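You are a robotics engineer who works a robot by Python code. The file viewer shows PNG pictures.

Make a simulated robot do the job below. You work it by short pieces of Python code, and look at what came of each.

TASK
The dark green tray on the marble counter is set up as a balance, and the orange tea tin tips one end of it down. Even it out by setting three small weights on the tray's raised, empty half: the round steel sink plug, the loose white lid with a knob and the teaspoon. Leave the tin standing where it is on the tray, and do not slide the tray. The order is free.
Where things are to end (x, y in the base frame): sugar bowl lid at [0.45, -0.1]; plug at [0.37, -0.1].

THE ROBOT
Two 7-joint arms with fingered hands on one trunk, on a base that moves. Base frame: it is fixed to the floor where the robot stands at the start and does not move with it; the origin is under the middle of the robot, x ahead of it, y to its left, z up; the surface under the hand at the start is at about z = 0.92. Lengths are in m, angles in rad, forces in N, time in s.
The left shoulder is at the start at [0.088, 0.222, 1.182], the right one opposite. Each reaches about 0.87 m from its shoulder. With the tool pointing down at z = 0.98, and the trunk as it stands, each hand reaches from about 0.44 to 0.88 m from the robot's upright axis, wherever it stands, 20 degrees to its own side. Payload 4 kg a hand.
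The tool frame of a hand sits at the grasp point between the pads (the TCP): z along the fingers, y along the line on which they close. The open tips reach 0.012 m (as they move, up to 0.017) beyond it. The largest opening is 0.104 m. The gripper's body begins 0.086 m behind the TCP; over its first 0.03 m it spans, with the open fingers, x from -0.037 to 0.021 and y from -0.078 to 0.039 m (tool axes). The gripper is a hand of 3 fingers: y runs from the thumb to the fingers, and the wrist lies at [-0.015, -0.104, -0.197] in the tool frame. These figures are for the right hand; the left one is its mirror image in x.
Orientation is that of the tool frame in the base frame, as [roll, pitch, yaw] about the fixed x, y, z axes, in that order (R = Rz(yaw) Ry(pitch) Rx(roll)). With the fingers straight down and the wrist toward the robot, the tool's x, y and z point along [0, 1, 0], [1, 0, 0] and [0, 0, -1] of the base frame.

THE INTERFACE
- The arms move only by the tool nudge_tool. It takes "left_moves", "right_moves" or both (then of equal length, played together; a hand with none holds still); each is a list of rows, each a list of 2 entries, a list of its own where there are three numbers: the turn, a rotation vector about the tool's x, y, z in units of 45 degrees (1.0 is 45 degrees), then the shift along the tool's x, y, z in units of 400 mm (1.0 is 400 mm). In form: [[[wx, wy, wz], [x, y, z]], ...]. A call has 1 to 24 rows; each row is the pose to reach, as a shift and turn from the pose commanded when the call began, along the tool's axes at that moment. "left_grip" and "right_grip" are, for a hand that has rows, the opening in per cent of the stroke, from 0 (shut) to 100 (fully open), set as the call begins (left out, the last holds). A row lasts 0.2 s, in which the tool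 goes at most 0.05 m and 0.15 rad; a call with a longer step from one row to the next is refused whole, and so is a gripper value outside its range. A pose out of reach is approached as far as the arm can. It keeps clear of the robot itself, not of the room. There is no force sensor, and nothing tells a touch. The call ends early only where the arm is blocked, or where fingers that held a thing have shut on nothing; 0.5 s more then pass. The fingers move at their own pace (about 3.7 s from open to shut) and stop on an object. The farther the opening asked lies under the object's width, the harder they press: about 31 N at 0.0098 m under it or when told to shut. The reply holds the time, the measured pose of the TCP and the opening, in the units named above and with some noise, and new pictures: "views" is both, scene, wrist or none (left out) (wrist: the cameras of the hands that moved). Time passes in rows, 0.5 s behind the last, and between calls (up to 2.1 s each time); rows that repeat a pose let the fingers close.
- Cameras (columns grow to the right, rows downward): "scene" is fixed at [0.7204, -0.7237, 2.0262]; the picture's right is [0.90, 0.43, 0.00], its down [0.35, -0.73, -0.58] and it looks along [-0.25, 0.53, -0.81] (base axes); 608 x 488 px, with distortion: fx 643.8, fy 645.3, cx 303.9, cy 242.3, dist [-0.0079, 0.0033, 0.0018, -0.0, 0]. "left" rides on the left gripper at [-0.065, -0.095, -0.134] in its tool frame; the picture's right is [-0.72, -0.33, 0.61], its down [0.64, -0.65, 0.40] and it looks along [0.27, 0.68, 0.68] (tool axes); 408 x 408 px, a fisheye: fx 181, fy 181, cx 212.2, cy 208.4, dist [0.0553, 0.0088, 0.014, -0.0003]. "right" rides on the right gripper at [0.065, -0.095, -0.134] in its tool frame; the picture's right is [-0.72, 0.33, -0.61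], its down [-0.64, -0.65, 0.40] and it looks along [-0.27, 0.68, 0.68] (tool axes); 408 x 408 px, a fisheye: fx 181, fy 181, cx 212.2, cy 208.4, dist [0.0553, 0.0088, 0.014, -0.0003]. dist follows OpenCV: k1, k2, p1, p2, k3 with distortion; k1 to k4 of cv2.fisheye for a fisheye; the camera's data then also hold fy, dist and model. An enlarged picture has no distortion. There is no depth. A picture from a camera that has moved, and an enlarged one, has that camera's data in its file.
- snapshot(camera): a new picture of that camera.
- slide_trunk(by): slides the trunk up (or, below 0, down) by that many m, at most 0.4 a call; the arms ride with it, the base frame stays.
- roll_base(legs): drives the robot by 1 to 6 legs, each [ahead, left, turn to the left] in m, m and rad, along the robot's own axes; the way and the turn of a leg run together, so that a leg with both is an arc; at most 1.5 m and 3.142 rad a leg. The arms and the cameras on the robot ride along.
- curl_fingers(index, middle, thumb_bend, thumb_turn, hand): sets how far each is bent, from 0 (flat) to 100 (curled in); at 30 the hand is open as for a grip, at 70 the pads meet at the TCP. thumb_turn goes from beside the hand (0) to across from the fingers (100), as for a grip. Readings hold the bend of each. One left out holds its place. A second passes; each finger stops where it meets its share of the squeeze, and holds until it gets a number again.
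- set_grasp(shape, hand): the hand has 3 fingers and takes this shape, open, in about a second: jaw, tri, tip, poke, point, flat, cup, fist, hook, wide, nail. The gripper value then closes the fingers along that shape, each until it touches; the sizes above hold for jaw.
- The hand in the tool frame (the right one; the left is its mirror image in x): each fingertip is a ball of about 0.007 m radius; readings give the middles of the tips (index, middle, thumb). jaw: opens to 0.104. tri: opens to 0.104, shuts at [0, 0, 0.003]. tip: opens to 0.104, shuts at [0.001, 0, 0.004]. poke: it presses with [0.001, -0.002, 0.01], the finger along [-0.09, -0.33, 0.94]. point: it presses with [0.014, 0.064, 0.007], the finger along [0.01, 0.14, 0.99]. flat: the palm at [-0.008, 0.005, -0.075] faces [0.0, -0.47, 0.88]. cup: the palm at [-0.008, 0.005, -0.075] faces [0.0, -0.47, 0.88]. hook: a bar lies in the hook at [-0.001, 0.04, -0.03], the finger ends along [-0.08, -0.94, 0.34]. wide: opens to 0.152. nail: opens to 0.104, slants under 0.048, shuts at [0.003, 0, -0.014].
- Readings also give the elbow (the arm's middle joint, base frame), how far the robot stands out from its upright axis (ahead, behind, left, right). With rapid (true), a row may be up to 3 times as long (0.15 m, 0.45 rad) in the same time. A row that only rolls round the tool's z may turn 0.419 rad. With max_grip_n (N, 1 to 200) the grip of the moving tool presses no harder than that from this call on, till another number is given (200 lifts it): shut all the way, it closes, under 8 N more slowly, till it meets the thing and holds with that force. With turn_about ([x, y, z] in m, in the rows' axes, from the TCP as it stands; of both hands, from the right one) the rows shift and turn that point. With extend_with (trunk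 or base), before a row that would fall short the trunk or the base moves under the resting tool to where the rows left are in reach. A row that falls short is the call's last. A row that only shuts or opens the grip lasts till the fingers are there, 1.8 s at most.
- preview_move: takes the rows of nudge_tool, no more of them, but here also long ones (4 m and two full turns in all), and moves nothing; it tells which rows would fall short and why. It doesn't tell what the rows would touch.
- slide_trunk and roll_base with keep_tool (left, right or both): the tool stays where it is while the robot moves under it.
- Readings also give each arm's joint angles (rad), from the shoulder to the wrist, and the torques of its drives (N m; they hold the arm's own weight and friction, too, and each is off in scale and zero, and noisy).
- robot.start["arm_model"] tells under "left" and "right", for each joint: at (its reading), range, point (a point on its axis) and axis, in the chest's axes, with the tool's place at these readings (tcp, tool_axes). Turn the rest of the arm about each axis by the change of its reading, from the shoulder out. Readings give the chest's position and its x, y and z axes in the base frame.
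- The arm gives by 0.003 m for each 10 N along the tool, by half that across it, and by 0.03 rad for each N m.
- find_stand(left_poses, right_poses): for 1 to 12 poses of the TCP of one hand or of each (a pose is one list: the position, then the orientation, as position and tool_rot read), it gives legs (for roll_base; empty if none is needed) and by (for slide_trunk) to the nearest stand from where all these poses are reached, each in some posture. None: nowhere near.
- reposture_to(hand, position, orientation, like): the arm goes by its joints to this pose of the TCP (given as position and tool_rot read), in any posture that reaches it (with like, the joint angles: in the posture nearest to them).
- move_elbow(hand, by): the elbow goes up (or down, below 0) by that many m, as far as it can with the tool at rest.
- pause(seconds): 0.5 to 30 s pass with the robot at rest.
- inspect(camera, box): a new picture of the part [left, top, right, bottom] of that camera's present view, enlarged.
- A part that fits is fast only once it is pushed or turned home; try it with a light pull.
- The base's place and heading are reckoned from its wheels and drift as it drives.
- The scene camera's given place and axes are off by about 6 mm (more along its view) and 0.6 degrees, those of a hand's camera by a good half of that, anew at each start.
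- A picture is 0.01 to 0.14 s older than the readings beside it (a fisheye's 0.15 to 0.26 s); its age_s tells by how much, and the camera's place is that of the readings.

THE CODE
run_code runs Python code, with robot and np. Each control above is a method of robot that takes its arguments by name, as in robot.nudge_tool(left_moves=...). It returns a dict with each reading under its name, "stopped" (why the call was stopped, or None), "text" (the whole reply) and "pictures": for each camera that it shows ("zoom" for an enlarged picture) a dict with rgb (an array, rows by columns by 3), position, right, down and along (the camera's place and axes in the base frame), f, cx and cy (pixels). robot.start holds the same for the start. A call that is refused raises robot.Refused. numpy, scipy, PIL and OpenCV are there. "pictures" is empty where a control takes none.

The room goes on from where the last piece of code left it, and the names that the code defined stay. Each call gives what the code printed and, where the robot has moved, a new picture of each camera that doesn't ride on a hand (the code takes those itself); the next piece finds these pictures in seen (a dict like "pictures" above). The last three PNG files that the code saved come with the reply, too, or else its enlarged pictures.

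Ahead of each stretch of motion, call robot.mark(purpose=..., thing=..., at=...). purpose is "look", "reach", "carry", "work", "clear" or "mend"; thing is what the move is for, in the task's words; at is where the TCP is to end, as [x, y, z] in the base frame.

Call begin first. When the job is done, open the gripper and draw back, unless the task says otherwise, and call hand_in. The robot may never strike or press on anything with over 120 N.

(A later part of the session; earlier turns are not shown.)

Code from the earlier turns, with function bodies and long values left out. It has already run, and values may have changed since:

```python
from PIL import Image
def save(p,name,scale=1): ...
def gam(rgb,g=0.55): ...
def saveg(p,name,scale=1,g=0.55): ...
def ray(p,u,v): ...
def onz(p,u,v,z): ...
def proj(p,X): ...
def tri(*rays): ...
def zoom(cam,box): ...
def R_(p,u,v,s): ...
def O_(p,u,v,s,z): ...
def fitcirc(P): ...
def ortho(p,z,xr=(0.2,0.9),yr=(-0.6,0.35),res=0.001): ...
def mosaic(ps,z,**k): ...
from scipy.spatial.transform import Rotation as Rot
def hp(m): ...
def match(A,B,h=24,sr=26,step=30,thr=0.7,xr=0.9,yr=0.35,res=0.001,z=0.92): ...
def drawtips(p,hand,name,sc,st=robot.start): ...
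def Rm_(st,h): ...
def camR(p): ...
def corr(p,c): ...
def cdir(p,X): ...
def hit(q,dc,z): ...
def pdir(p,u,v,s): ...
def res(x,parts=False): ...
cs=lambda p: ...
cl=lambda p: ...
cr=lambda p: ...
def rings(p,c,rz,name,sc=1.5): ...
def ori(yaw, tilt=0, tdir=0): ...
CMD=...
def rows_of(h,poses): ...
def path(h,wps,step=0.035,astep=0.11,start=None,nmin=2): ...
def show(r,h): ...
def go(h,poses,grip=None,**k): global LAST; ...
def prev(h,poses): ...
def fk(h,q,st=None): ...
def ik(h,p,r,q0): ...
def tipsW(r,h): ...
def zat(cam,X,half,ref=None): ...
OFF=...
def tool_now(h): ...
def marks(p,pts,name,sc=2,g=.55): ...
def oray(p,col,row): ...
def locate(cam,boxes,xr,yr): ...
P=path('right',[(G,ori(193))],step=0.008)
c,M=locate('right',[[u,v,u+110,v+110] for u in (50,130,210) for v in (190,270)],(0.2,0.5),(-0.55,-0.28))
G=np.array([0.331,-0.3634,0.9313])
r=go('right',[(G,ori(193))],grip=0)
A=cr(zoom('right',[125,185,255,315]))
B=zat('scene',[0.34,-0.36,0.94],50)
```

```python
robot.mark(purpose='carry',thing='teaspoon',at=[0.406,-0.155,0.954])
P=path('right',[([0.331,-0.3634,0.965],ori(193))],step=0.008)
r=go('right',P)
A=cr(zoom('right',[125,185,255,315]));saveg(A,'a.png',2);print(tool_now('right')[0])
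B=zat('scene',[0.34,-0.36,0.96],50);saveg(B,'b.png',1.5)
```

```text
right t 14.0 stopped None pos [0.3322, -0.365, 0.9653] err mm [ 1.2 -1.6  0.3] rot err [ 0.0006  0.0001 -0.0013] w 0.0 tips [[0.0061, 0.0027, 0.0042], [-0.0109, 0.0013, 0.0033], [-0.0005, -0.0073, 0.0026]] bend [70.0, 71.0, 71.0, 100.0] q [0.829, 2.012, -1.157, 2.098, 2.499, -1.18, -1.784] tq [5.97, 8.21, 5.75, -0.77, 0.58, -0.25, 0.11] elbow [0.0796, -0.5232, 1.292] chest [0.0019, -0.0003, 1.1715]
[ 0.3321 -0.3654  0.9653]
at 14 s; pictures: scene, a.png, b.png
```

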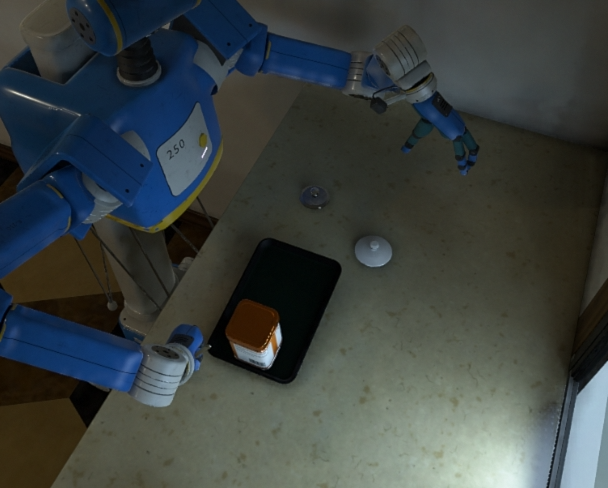

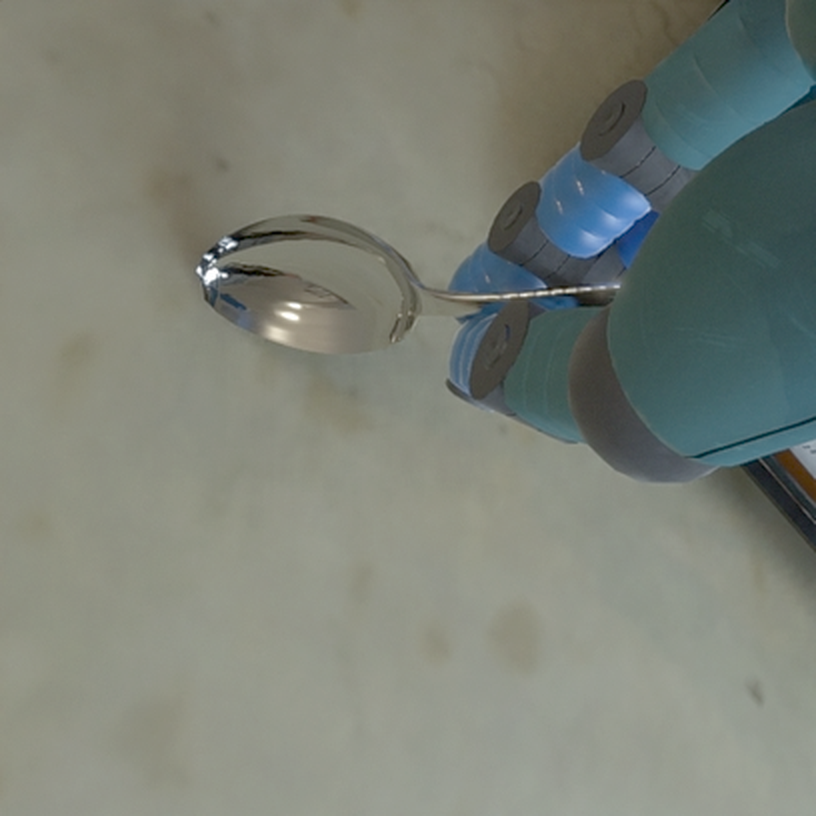

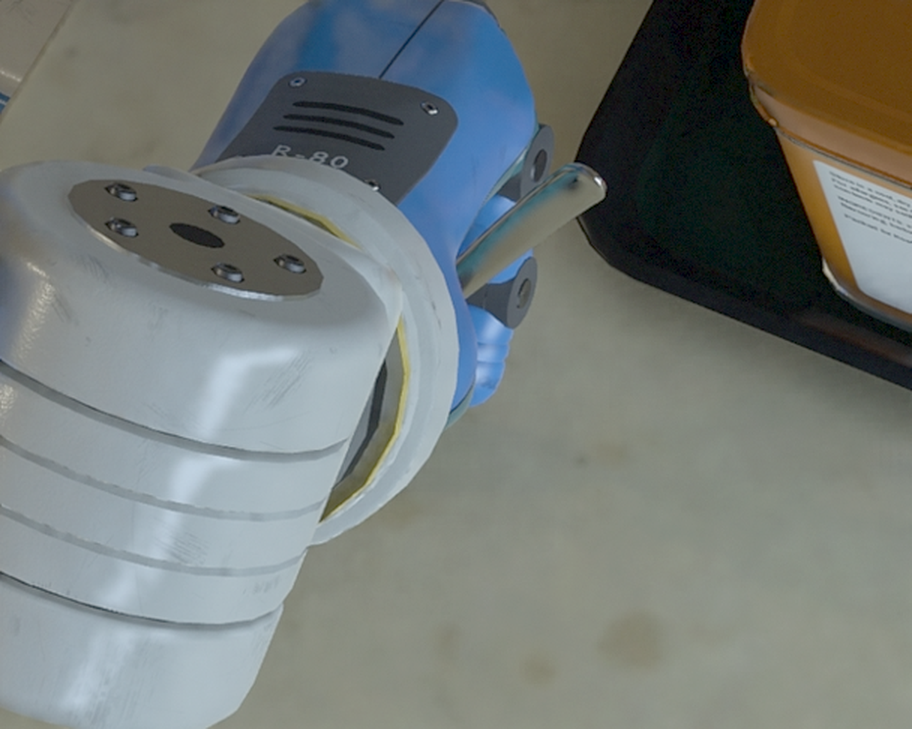

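```python
A=cr(zoom('right',[125,185,255,315]));saveg(A,'a.png',2)
B=zat('scene',[0.34,-0.36,0.96],50);saveg(B,'b.png',1.5)
o,d1=R_(A,420,300,2);_,d2=R_(A,618,290,2);n=np.cross(d1,d2)
for uv in ((598,175),(465,275)):
    o2,e=R_(B,*uv,1.5);print(o2+e*((o-o2)@n)/(e@n))
for uv in ((200,272),(315,352),(305,216),(420,300)):
    o,e=R_(A,*uv,2);n2=np.array([-0.22,0.975,0]);print(uv,o+e*((np.array([0.332,-0.367,0])-o)@n2)/(e@n2))
```

```text
[ 0.3688 -0.3407  1.0347]
[ 0.3461 -0.3585  1.0055]
(200, 272) [ 0.2912 -0.3762  0.9086]
(315, 352) [ 0.3193 -0.3699  0.911 ]
(305, 216) [ 0.2953 -0.3753  0.9498]
(420, 300) [ 0.3203 -0.3696  0.9519]
at 14 s; pictures: a.png, b.png
```

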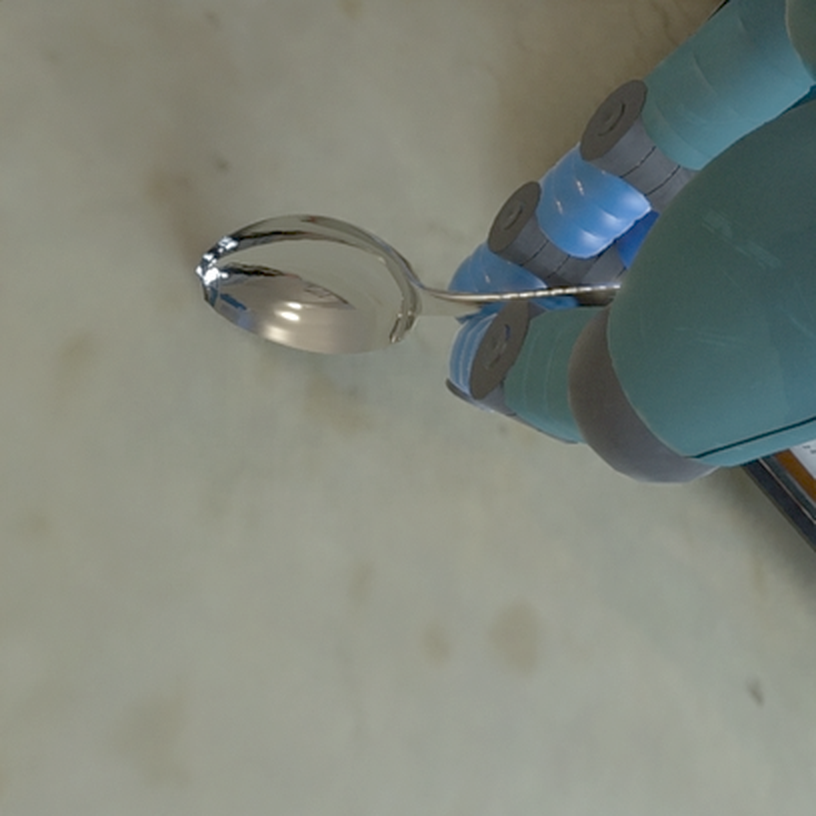

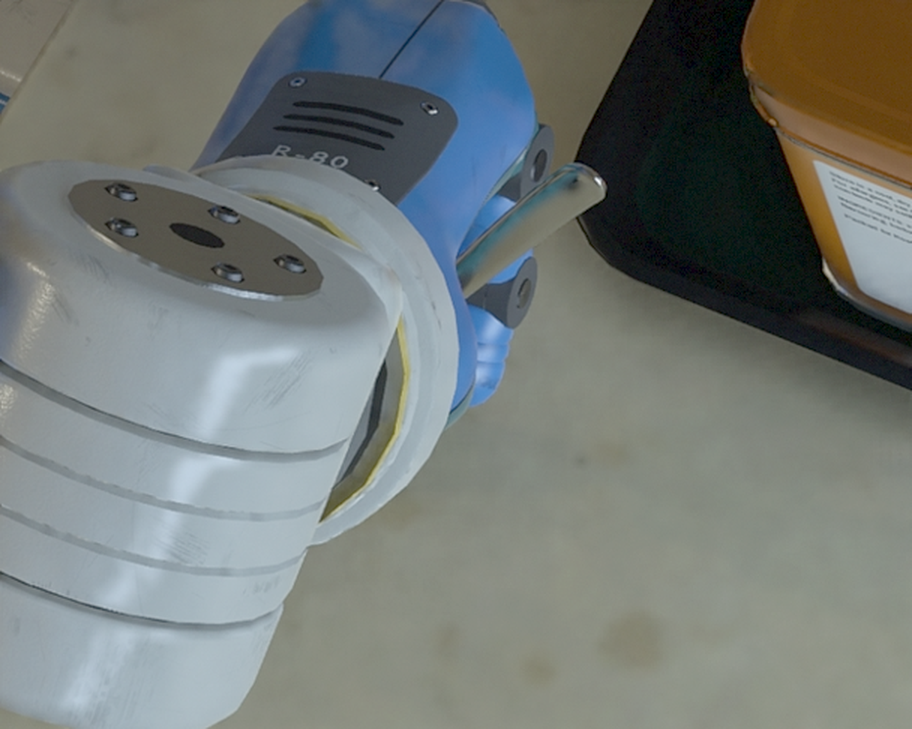

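```python
G=np.array([0.352,-0.375,0.9335])
robot.mark(purpose='mend',thing='teaspoon',at=G.tolist())
P=path('right',[([0.342,-0.369,0.951],ori(190)),(G,ori(186))],step=0.008)
r=go('right',P)
A=cr(zoom('right',[125,185,255,315]));saveg(A,'a.png',2);print(tool_now('right')[0])
B=zat('scene',[0.36,-0.36,0.94],50);saveg(B,'b.png',1.5)
```

```text
right t 15.6 stopped None pos [0.3529, -0.3752, 0.9337] err mm [ 0.9 -0.2  0.2] rot err [-0.0026 -0.0003 -0.0031] w 0.0 tips [[0.0058, 0.0031, 0.0037], [-0.0109, 0.0013, 0.0033], [-0.0016, -0.0074, 0.0025]] bend [70.0, 71.0, 70.0, 100.0] q [0.787, 1.953, -1.19, 2.032, 2.484, -1.077, -1.747] tq [7.29, 9.5, 6.12, -0.21, 0.59, -0.1, 0.16] elbow [0.0957, -0.5276, 1.2788] chest [0.0021, -0.0005, 1.1715]
[ 0.3523 -0.3764  0.9346]
at 16 s; pictures: scene, a.png, b.png
```

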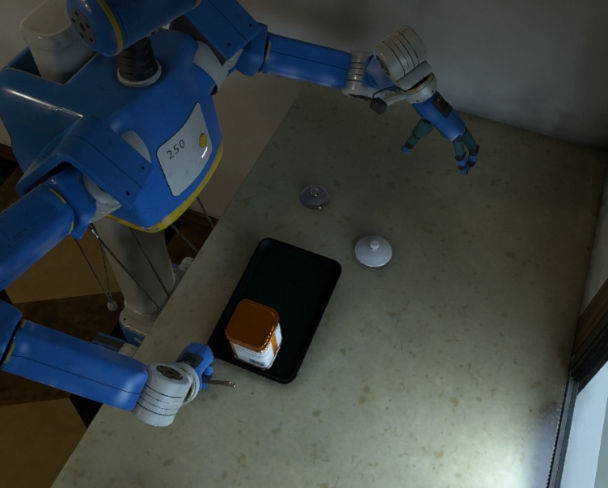

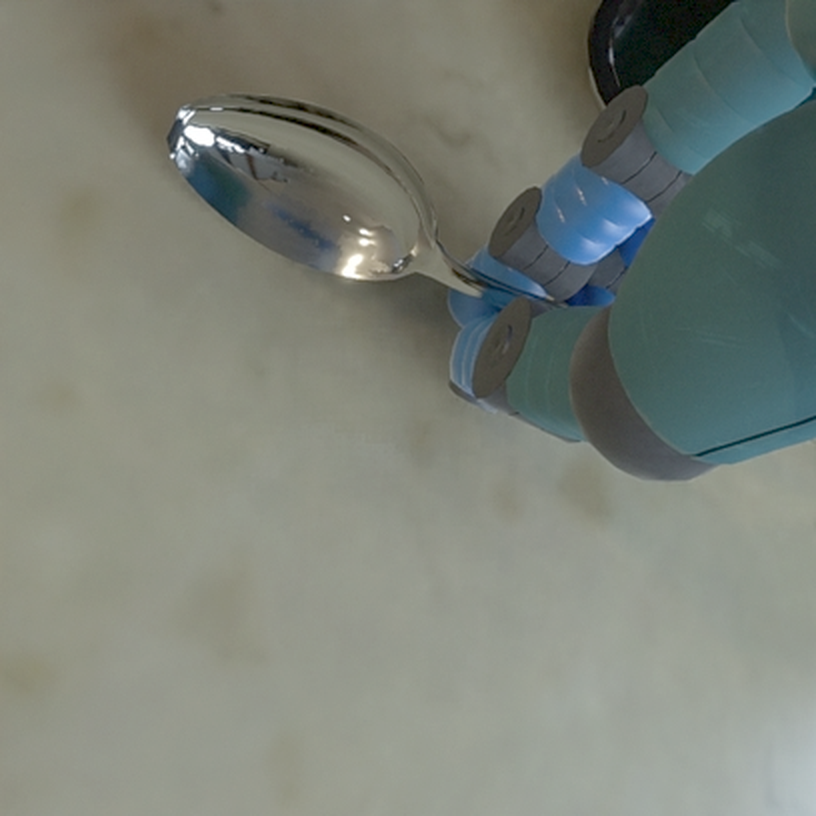

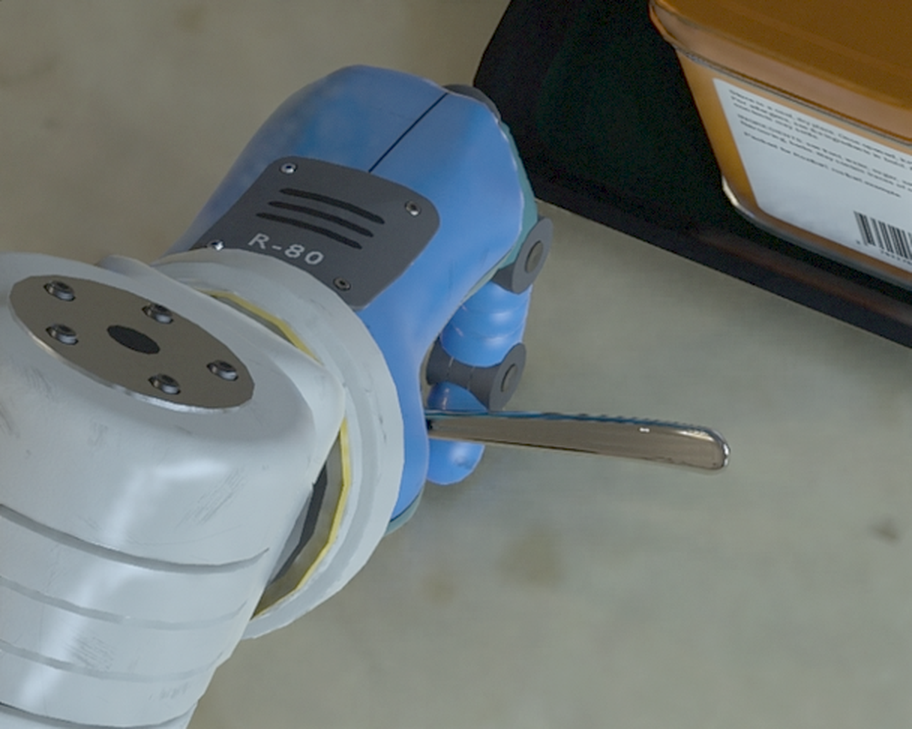

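```python
r=go('right',[(G,ori(186))],grip=46)
A=cr(zoom('right',[125,185,255,315]));saveg(A,'a.png',2);print(tool_now('right')[0])
B=zat('scene',[0.36,-0.36,0.94],60)
c,M=locate('right',[[u,v,u+110,v+110] for u in (50,130,210) for v in (190,270)],(0.2,0.5),(-0.55,-0.28))
A=corr(A,c)
k=dict(xr=(0.26,0.44),yr=(-0.42,-0.32),res=0.0002)
Image.fromarray(gam(np.hstack([ortho(B,0.924,**k)[0],ortho(A,0.924,**k)[0],ortho(A,0.931,**k)[0]]))).save('b.png')
```

```text
right t 16.7 stopped None pos [0.3534, -0.3752, 0.9342] err mm [ 1.4 -0.2  0.7] rot err [-0.0025 -0.0013 -0.0031] w 0.0466 tips [[0.006, 0.0303, 0.004], [-0.0105, 0.0307, 0.0038], [-0.0004, -0.0314, 0.0029]] bend [52.0, 52.0, 53.0, 100.0] q [0.787, 1.951, -1.189, 2.032, 2.482, -1.077, -1.745] tq [6.44, 9.29, 6.11, -0.31, 0.62, -0.16, 0.16] elbow [0.0957, -0.5276, 1.2788] chest [0.002, -0.0004, 1.1715]
[ 0.3528 -0.3765  0.935 ]
n 62 cam shift (base) mm [-1.8505  1.4335 -0.3221] rot [0.0001 0.0028 0.0001] rms 0.2035524685958883
at 17 s; pictures: scene, a.png, b.png
```

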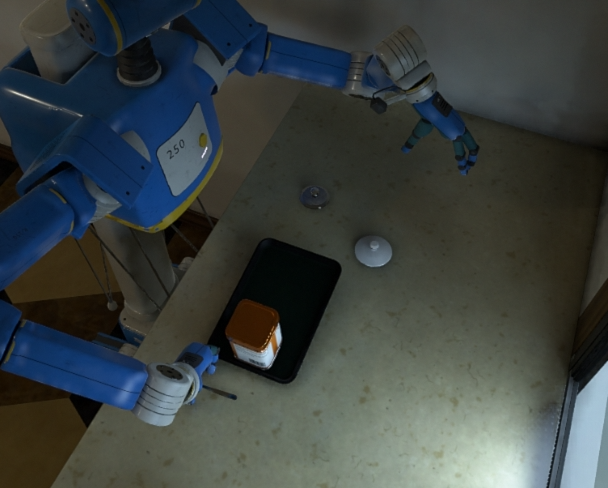

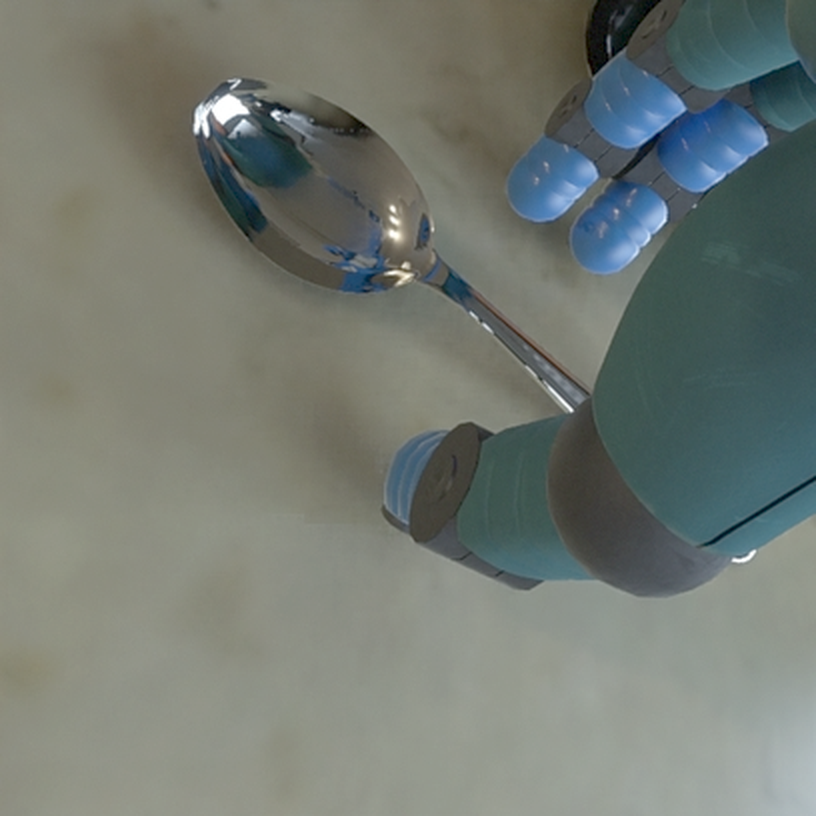

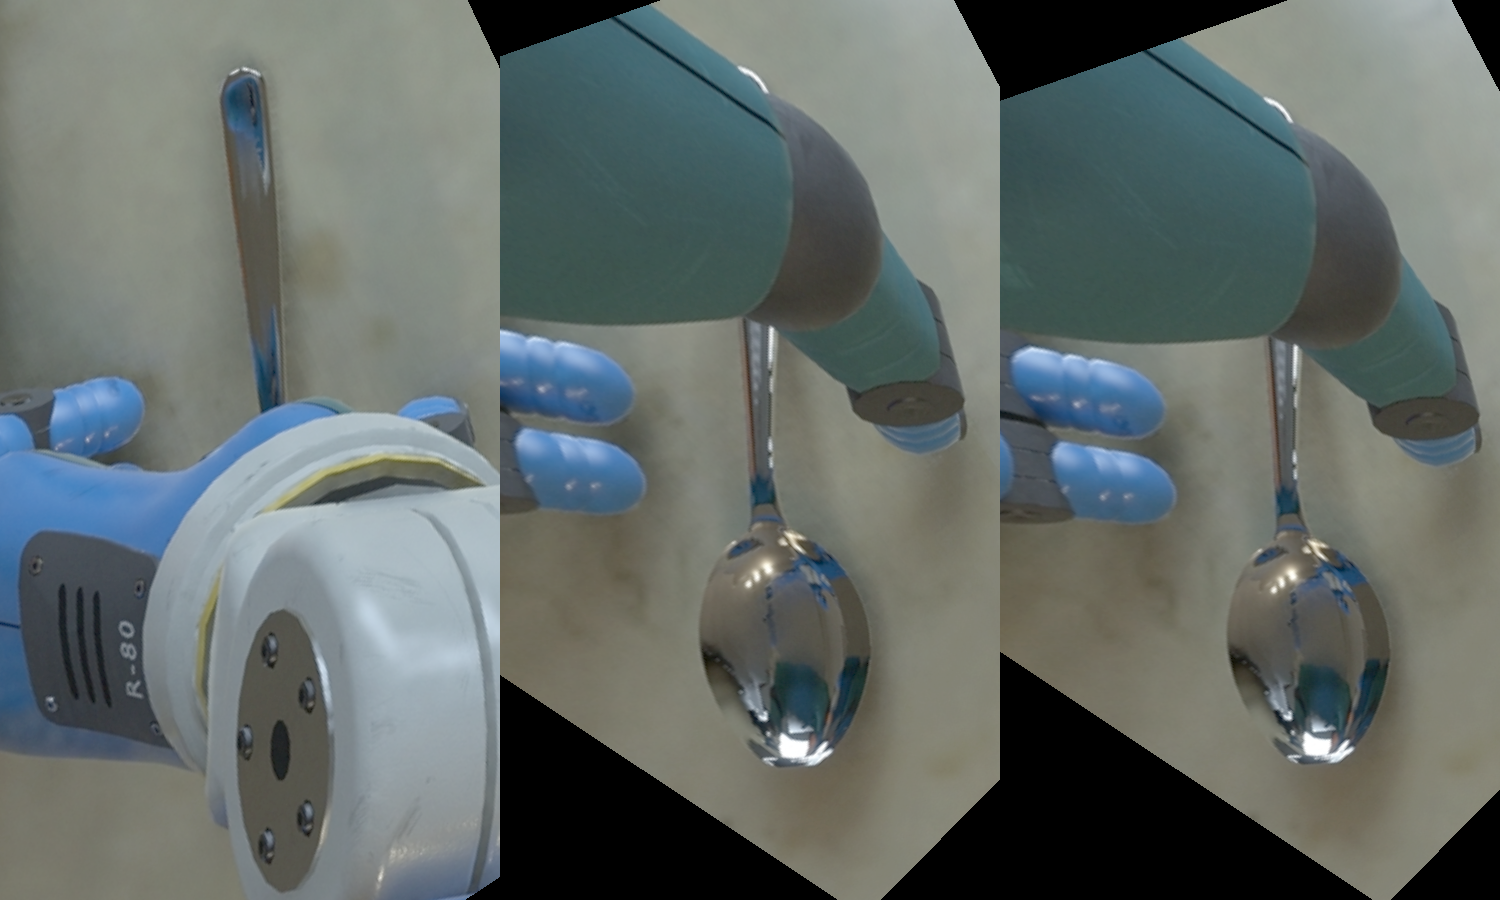

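```python
CMD['right'][0]=CMD['right'][0]+[-0.0012,0.0005,0.0013]
G=np.array([0.311,-0.3813,0.934]);OG=ori(186.4,7,6.4)
robot.mark(purpose='mend',thing='teaspoon',at=G.tolist())
P=path('right',[([0.325,-0.3795,0.938],ori(186.4,5,6.4)),(G,OG)],step=0.012)
r=go('right',P,grip=41);print(tipsW(r,'right'),tool_now('right')[0])
A=cr(zoom('right',[140,190,260,310]));saveg(A,'a.png',2)
c,M=locate('right',[[u,v,u+110,v+110] for u in (50,130,210) for v in (190,270)],(0.2,0.5),(-0.55,-0.28))
def tool_marble(h,c):
    p=robot.snapshot(camera=h)['pictures'][h];q=corr(p,c);Rt=camR(q)@OFF[h][1].T
    return q['position']-Rt@OFF[h][0]
print(tool_marble('right',c))
```

```text
right t 18.0 stopped None pos [0.3141, -0.3821, 0.9342] err mm [ 3.1 -0.8  0.2] rot err [-0.0009 -0.0061 -0.0031] w 0.0432 tips [[0.0054, 0.0284, 0.0032], [-0.0114, 0.0278, 0.0046], [-0.001, -0.0288, 0.0024]] bend [54.0, 54.0, 52.0, 100.0] q [0.737, 2.046, -1.271, 2.042, 2.669, -1.107, -1.99] tq [2.79, 8.28, 3.58, 0.05, 0.05, -0.48, 0.28] elbow [0.0713, -0.5228, 1.2977] chest [0.0017, 0.0003, 1.1716]
[[ 0.3056 -0.3543  0.9344]
 [ 0.3224 -0.3529  0.933 ]
 [ 0.3182 -0.4101  0.9284]] [ 0.3146 -0.3817  0.9341]
n 50 cam shift (base) mm [-1.5378  0.7518  1.432 ] rot [-0.0002  0.0016 -0.0011] rms 0.2112480577283471
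[ 0.313  -0.381   0.9354]
at 18 s; pictures: scene, a.png
```

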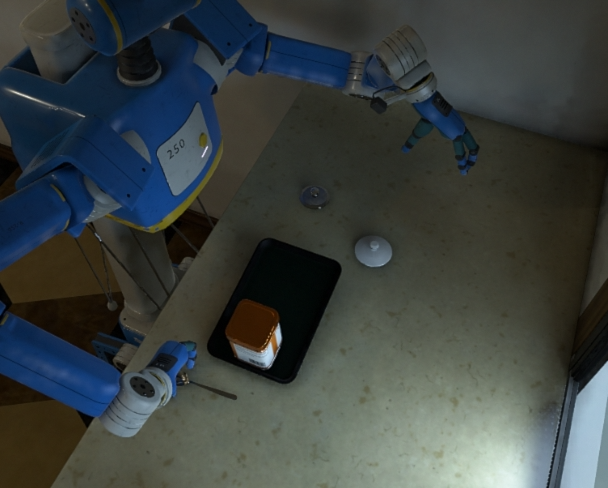

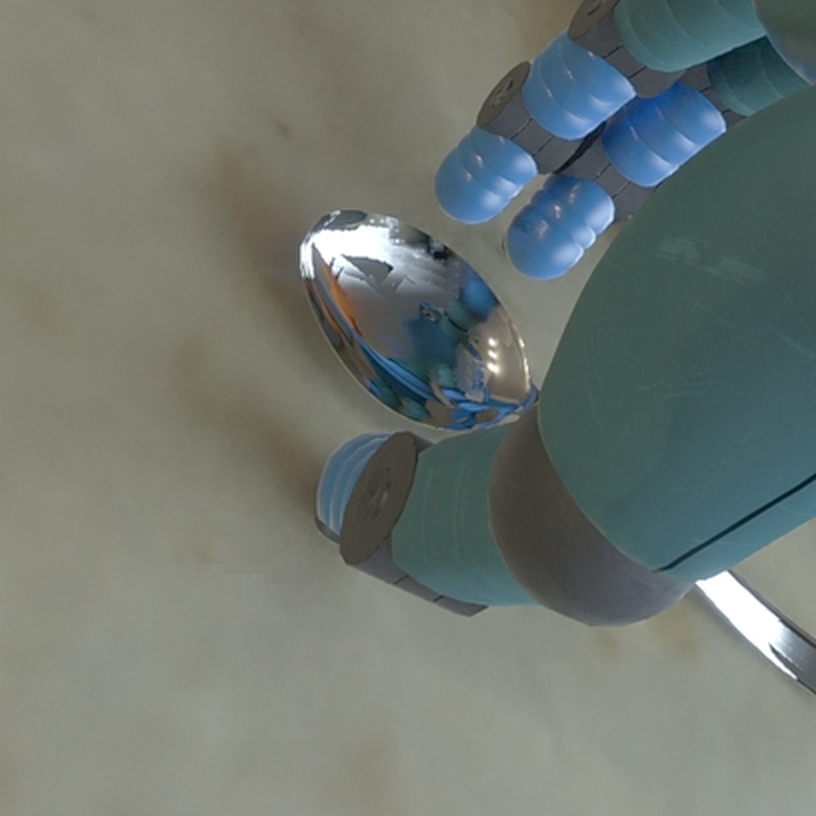

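```python
A2=corr(cr(zoom('right',[140,190,260,310])),c)
B=zat('scene',[0.36,-0.36,0.94],60)
k=dict(xr=(0.26,0.44),yr=(-0.42,-0.32),res=0.0002)
Image.fromarray(gam(np.hstack([ortho(B,0.930,**k)[0],ortho(corr(A,c),0.930,**k)[0],ortho(A2,0.930,**k)[0]]))).save('b.png');print(A2['position'])
```

```text
[ 0.2629 -0.4965  1.0576]
at 18 s; pictures: b.png
```

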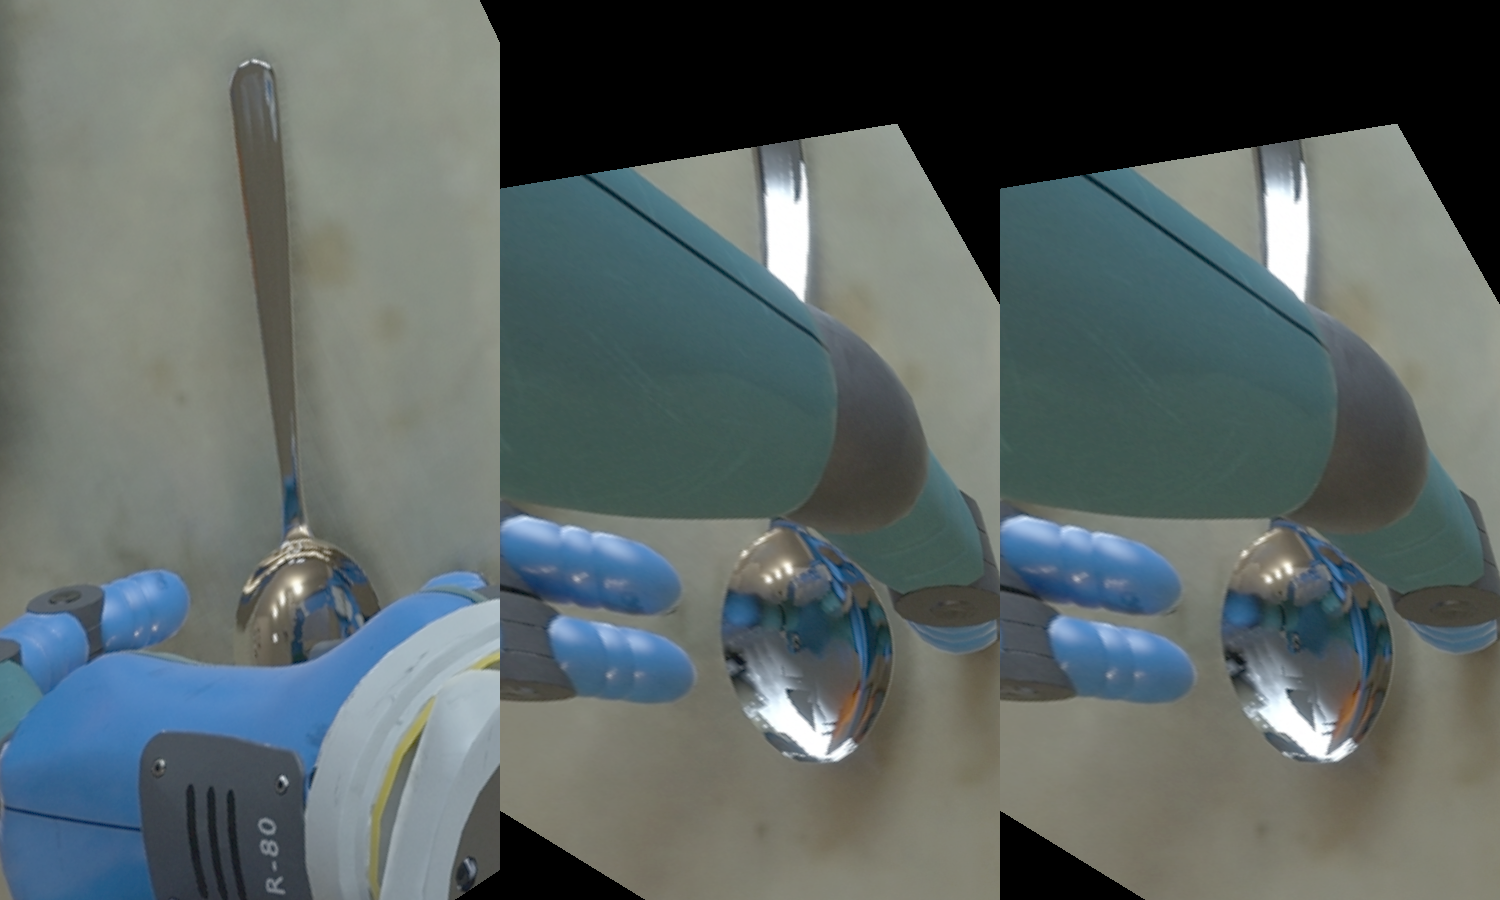

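```python
G=np.array([0.3095,-0.3818,0.9333])
r=go('right',[(G,OG)]*5,grip=0,max_grip_n=5);print(tipsW(r,'right'),tool_now('right')[0])
A=cr(zoom('right',[140,190,260,310]));saveg(A,'a.png',2);A_grip=A
B=zat('scene',[0.36,-0.36,0.94],60);saveg(B,'b.png',1.5)
```

```text
right t 19.5 stopped None pos [0.3123, -0.3852, 0.9351] err mm [ 2.8 -3.4  1.8] rot err [-0.006  -0.0057 -0.0041] w 0.02 tips [[0.006, 0.0145, 0.0044], [-0.0111, 0.015, 0.0042], [-0.0017, -0.0234, 0.0025]] bend [64.0, 64.0, 59.0, 100.0] q [0.735, 2.054, -1.272, 2.044, 2.669, -1.107, -1.995] tq [2.65, 7.62, 3.07, 0.76, 0.39, -0.3, 0.14] elbow [0.0688, -0.5193, 1.2985] chest [0.0016, -0.0, 1.1715]
[[ 0.3047 -0.371   0.9324]
 [ 0.3217 -0.3687  0.9327]
 [ 0.3165 -0.4078  0.9299]] [ 0.3122 -0.3828  0.9351]
at 19 s; pictures: scene, a.png, b.png
```

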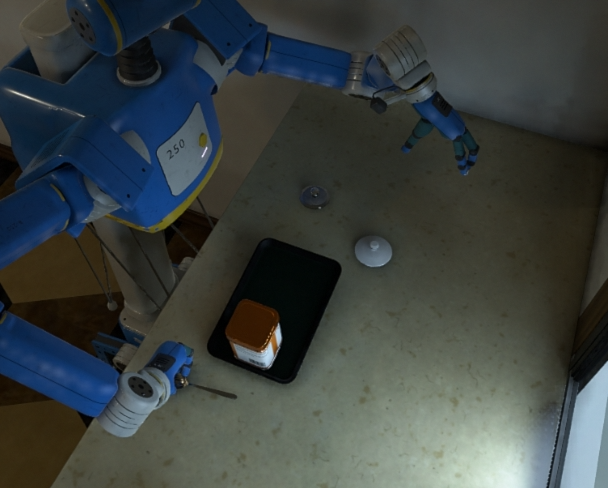

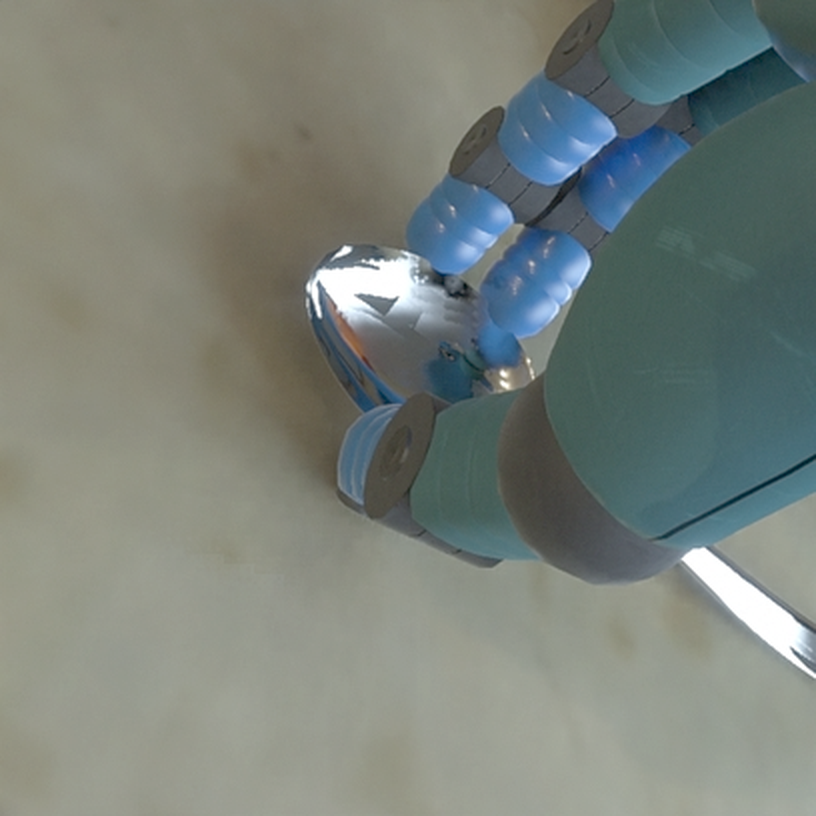

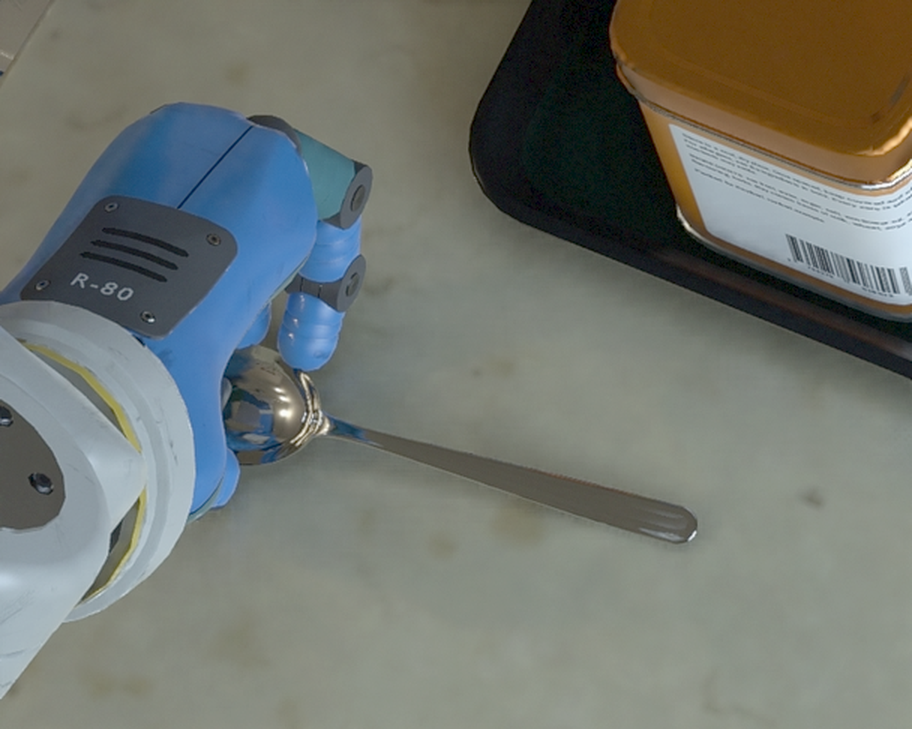

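```python
c,M=locate('right',[[u,v,u+110,v+110] for u in (50,130,210) for v in (190,270)],(0.2,0.5),(-0.55,-0.28));print(tool_marble('right',c))
A3=corr(cr(zoom('right',[175,215,235,275])),c);saveg(A3,'a.png',2)
B3=zat('scene',[0.32,-0.38,0.93],28)
k=dict(xr=(0.28,0.36),yr=(-0.42,-0.35),res=0.0001)
Image.fromarray(gam(np.hstack([ortho(B3,0.930,**k)[0],ortho(A3,0.930,**k)[0]]))).save('b.png');print(A3['position'])
Image.fromarray(gam(np.hstack([ortho(corr(A2,np.zeros(6)),0.930,**k)[0]]))).save('c.png')
```

```text
n 58 cam shift (base) mm [-2.3597 -0.7038  1.4338] rot [-0.0025  0.0034 -0.001 ] rms 0.2819993442019497
[ 0.3096 -0.3838  0.9361]
[ 0.2596 -0.4987  1.0588]
at 19 s; pictures: a.png, b.png, c.png
```

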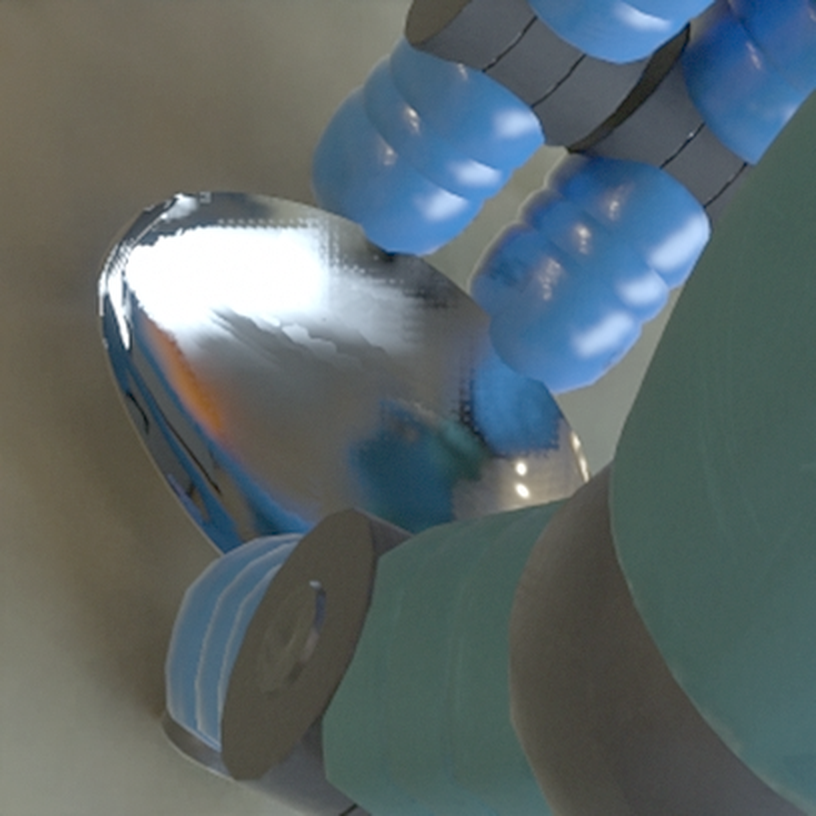

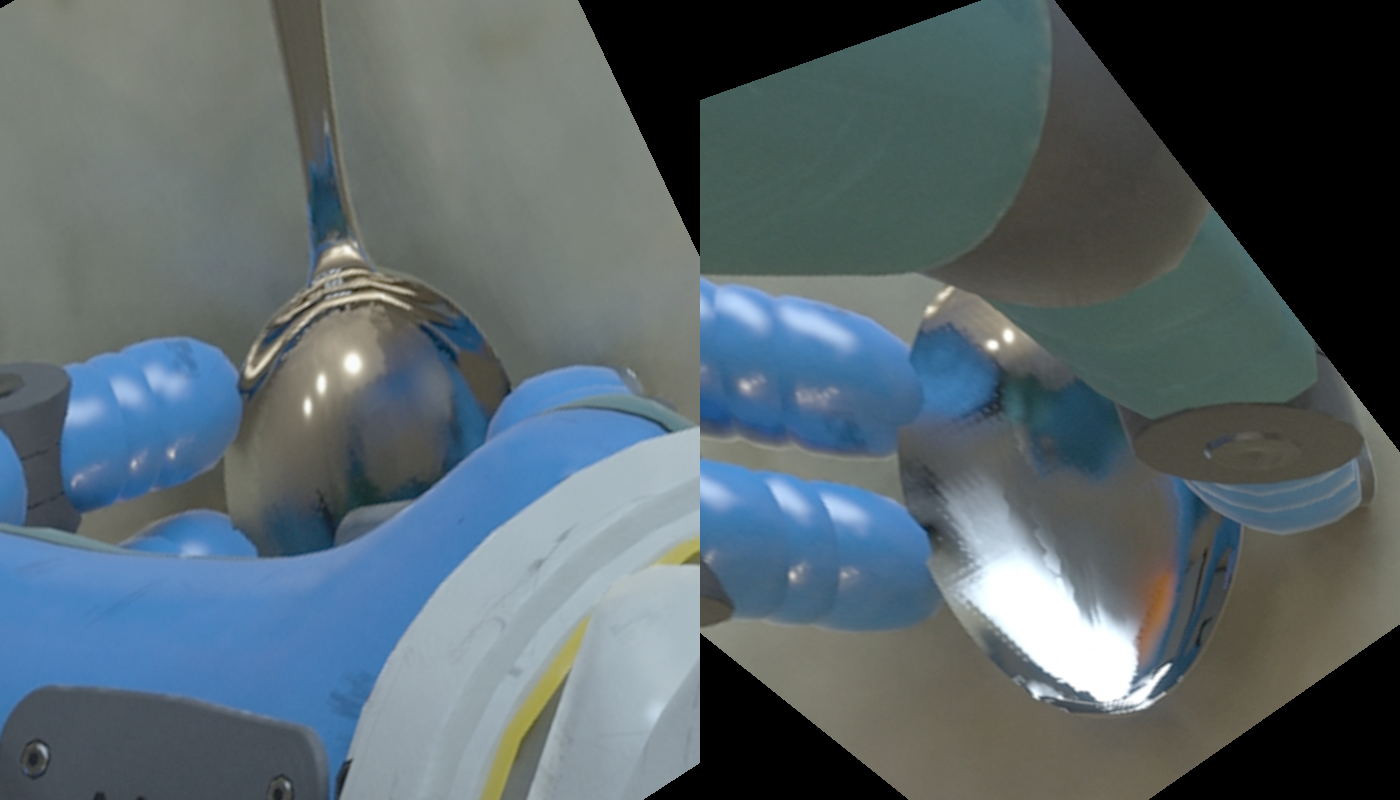

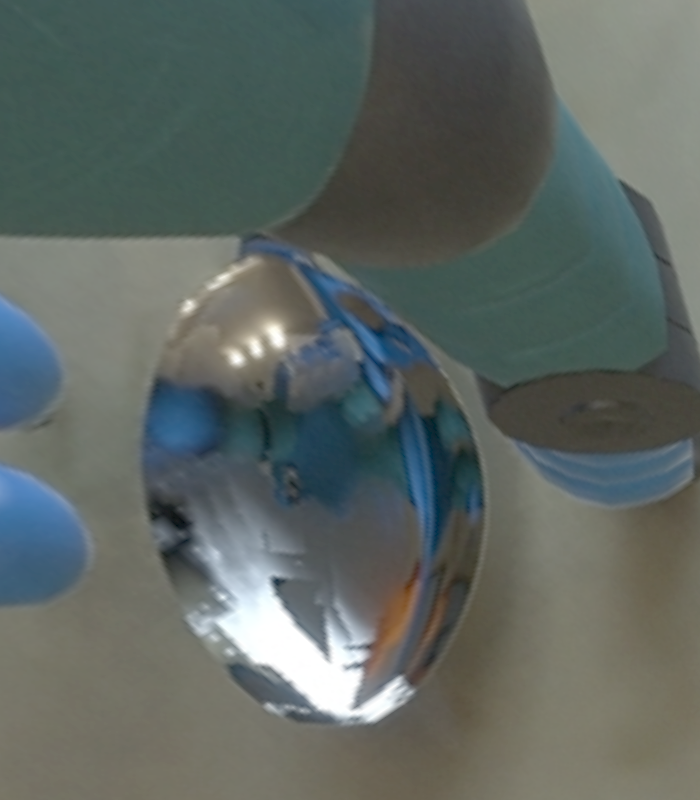

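```python
robot.mark(purpose='carry',thing='teaspoon',at=[0.366,-0.155,0.955])
P=path('right',[([0.3095,-0.3818,0.962],OG)],step=0.007)
r=go('right',P);print(tool_now('right')[0])
A=cr(zoom('right',[140,190,260,310]));saveg(A,'a.png',2)
B=zat('scene',[0.36,-0.36,0.96],60);saveg(B,'b.png',1.5)
saveg(zoom('right',[175,215,235,275]),'c.png',2)
```

```text
right t 20.7 stopped stopped in row 5 (right hand): the held thing left the tool; the commanded pose is now the measured one pos [0.3113, -0.3834, 0.9573] err mm [ 1.8 -1.6 -4.7] rot err [ 0.0007 -0.0029 -0.0041] w 0.0002 tips [[0.0053, 0.0062, 0.0054], [-0.0104, 0.0061, 0.0046], [-0.0001, -0.0092, 0.0032]] bend [69.0, 70.0, 70.0, 100.0] q [0.757, 2.091, -1.246, 2.054, 2.691, -1.154, -1.969] tq [5.44, 9.47, 5.53, -0.77, 0.67, -0.37, 0.16] elbow [0.063, -0.5189, 1.305] chest [0.0018, -0.0003, 1.1715]
[ 0.3127 -0.383   0.9572]
at 21 s; pictures: scene, a.png, b.png, c.png
```

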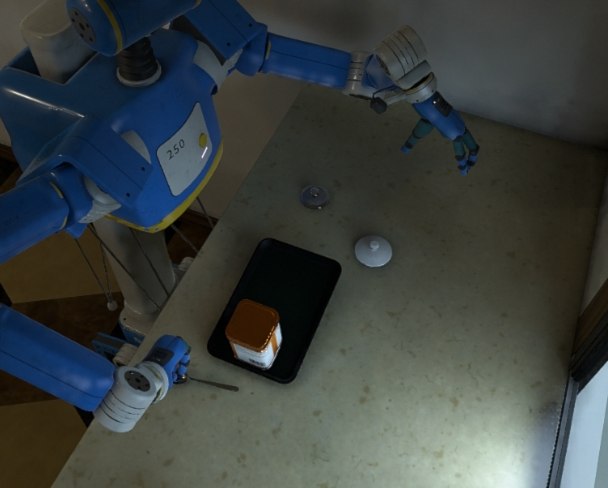

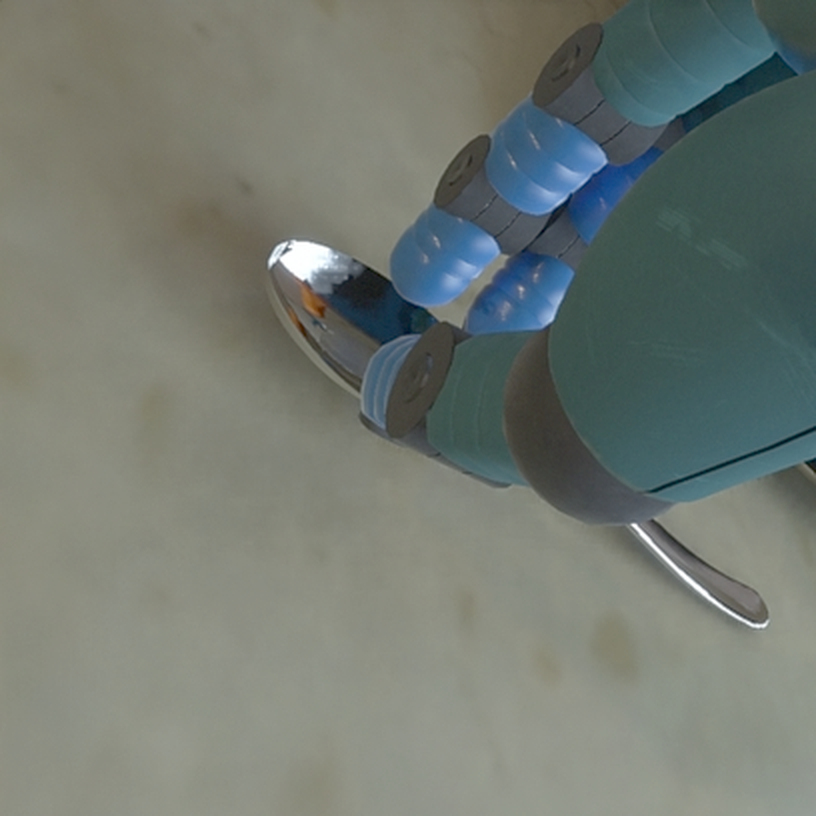

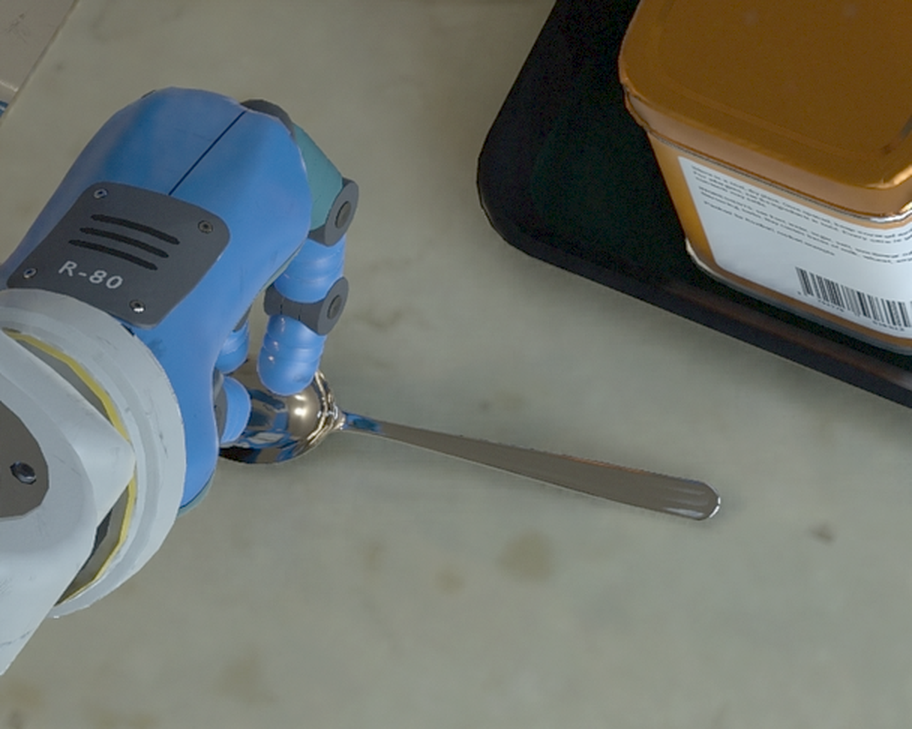

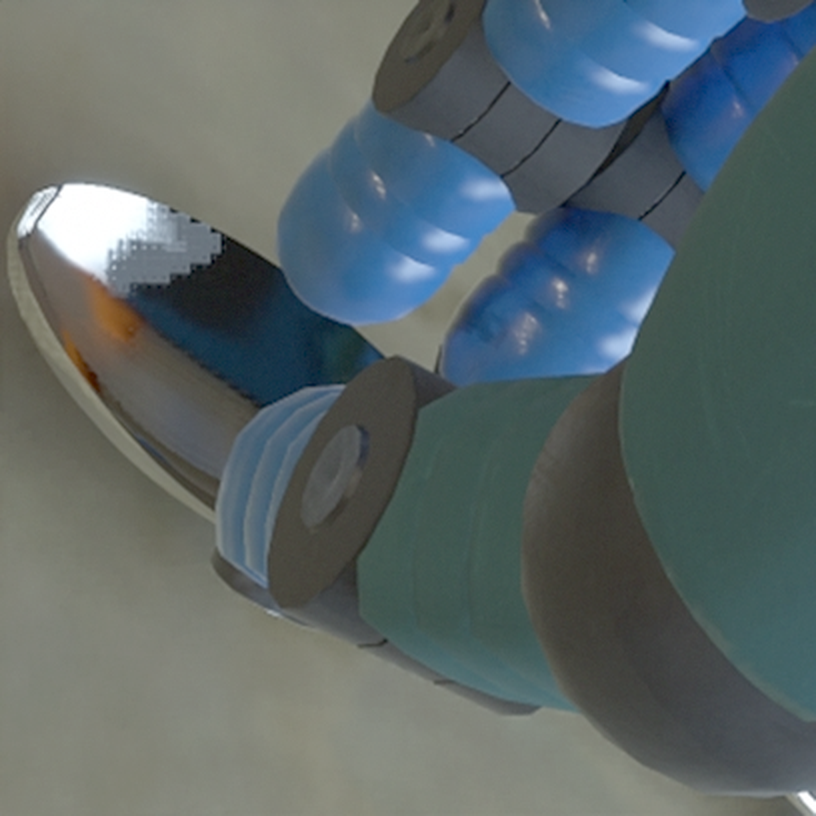

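```python
CMD['right']=[np.array([0.3105,-0.3825,0.958]),Rot.from_rotvec([0,-0.002,-0.003])*OG]
robot.mark(purpose='mend',thing='teaspoon',at=[0.311,-0.378,0.933])
P=path('right',[([0.311,-0.378,0.952],ori(190))],astep=0.03)
r=go('right',P,grip=43);print(len(P),tool_now('right')[0])
BX=[[u,v,u+110,v+110] for u in (50,130,210) for v in (190,270)]
c,M=locate('right',BX,(0.2,0.5),(-0.55,-0.28));print(tool_marble('right',c))
A=corr(cr(zoom('right',[130,195,260,325])),c);B=zat('scene',[0.36,-0.36,0.94],60);print(A['position'])
k=dict(xr=(0.26,0.44),yr=(-0.42,-0.32),res=0.0002)
Image.fromarray(gam(np.hstack([ortho(B,0.930,**k)[0],ortho(A,0.930,**k)[0]]))).save('b.png');saveg(A,'a.png',2)
```

```text
right t 22.3 stopped None pos [0.3119, -0.3764, 0.9509] err mm [ 0.9  1.6 -1.1] rot err [-0.002  -0.0034 -0.0029] w 0.0443 tips [[0.0057, 0.0296, 0.004], [-0.0111, 0.0287, 0.0034], [0.0003, -0.03, 0.0028]] bend [53.0, 53.0, 53.0, 100.0] q [0.757, 2.08, -1.187, 2.129, 2.531, -1.107, -1.855] tq [4.69, 8.65, 5.9, -0.39, 0.54, -0.11, 0.2] elbow [0.0638, -0.5158, 1.3076] chest [0.0019, -0.0004, 1.1715]
6 [ 0.3132 -0.3763  0.9519]
n 92 cam shift (base) mm [-2.8054 -0.947  -0.558 ] rot [ 0.0051  0.0074 -0.0066] rms 0.17678221258984883
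[ 0.3101 -0.3769  0.9515]
[ 0.2652 -0.4806  1.0856]
at 22 s; pictures: scene, b.png, a.png
```

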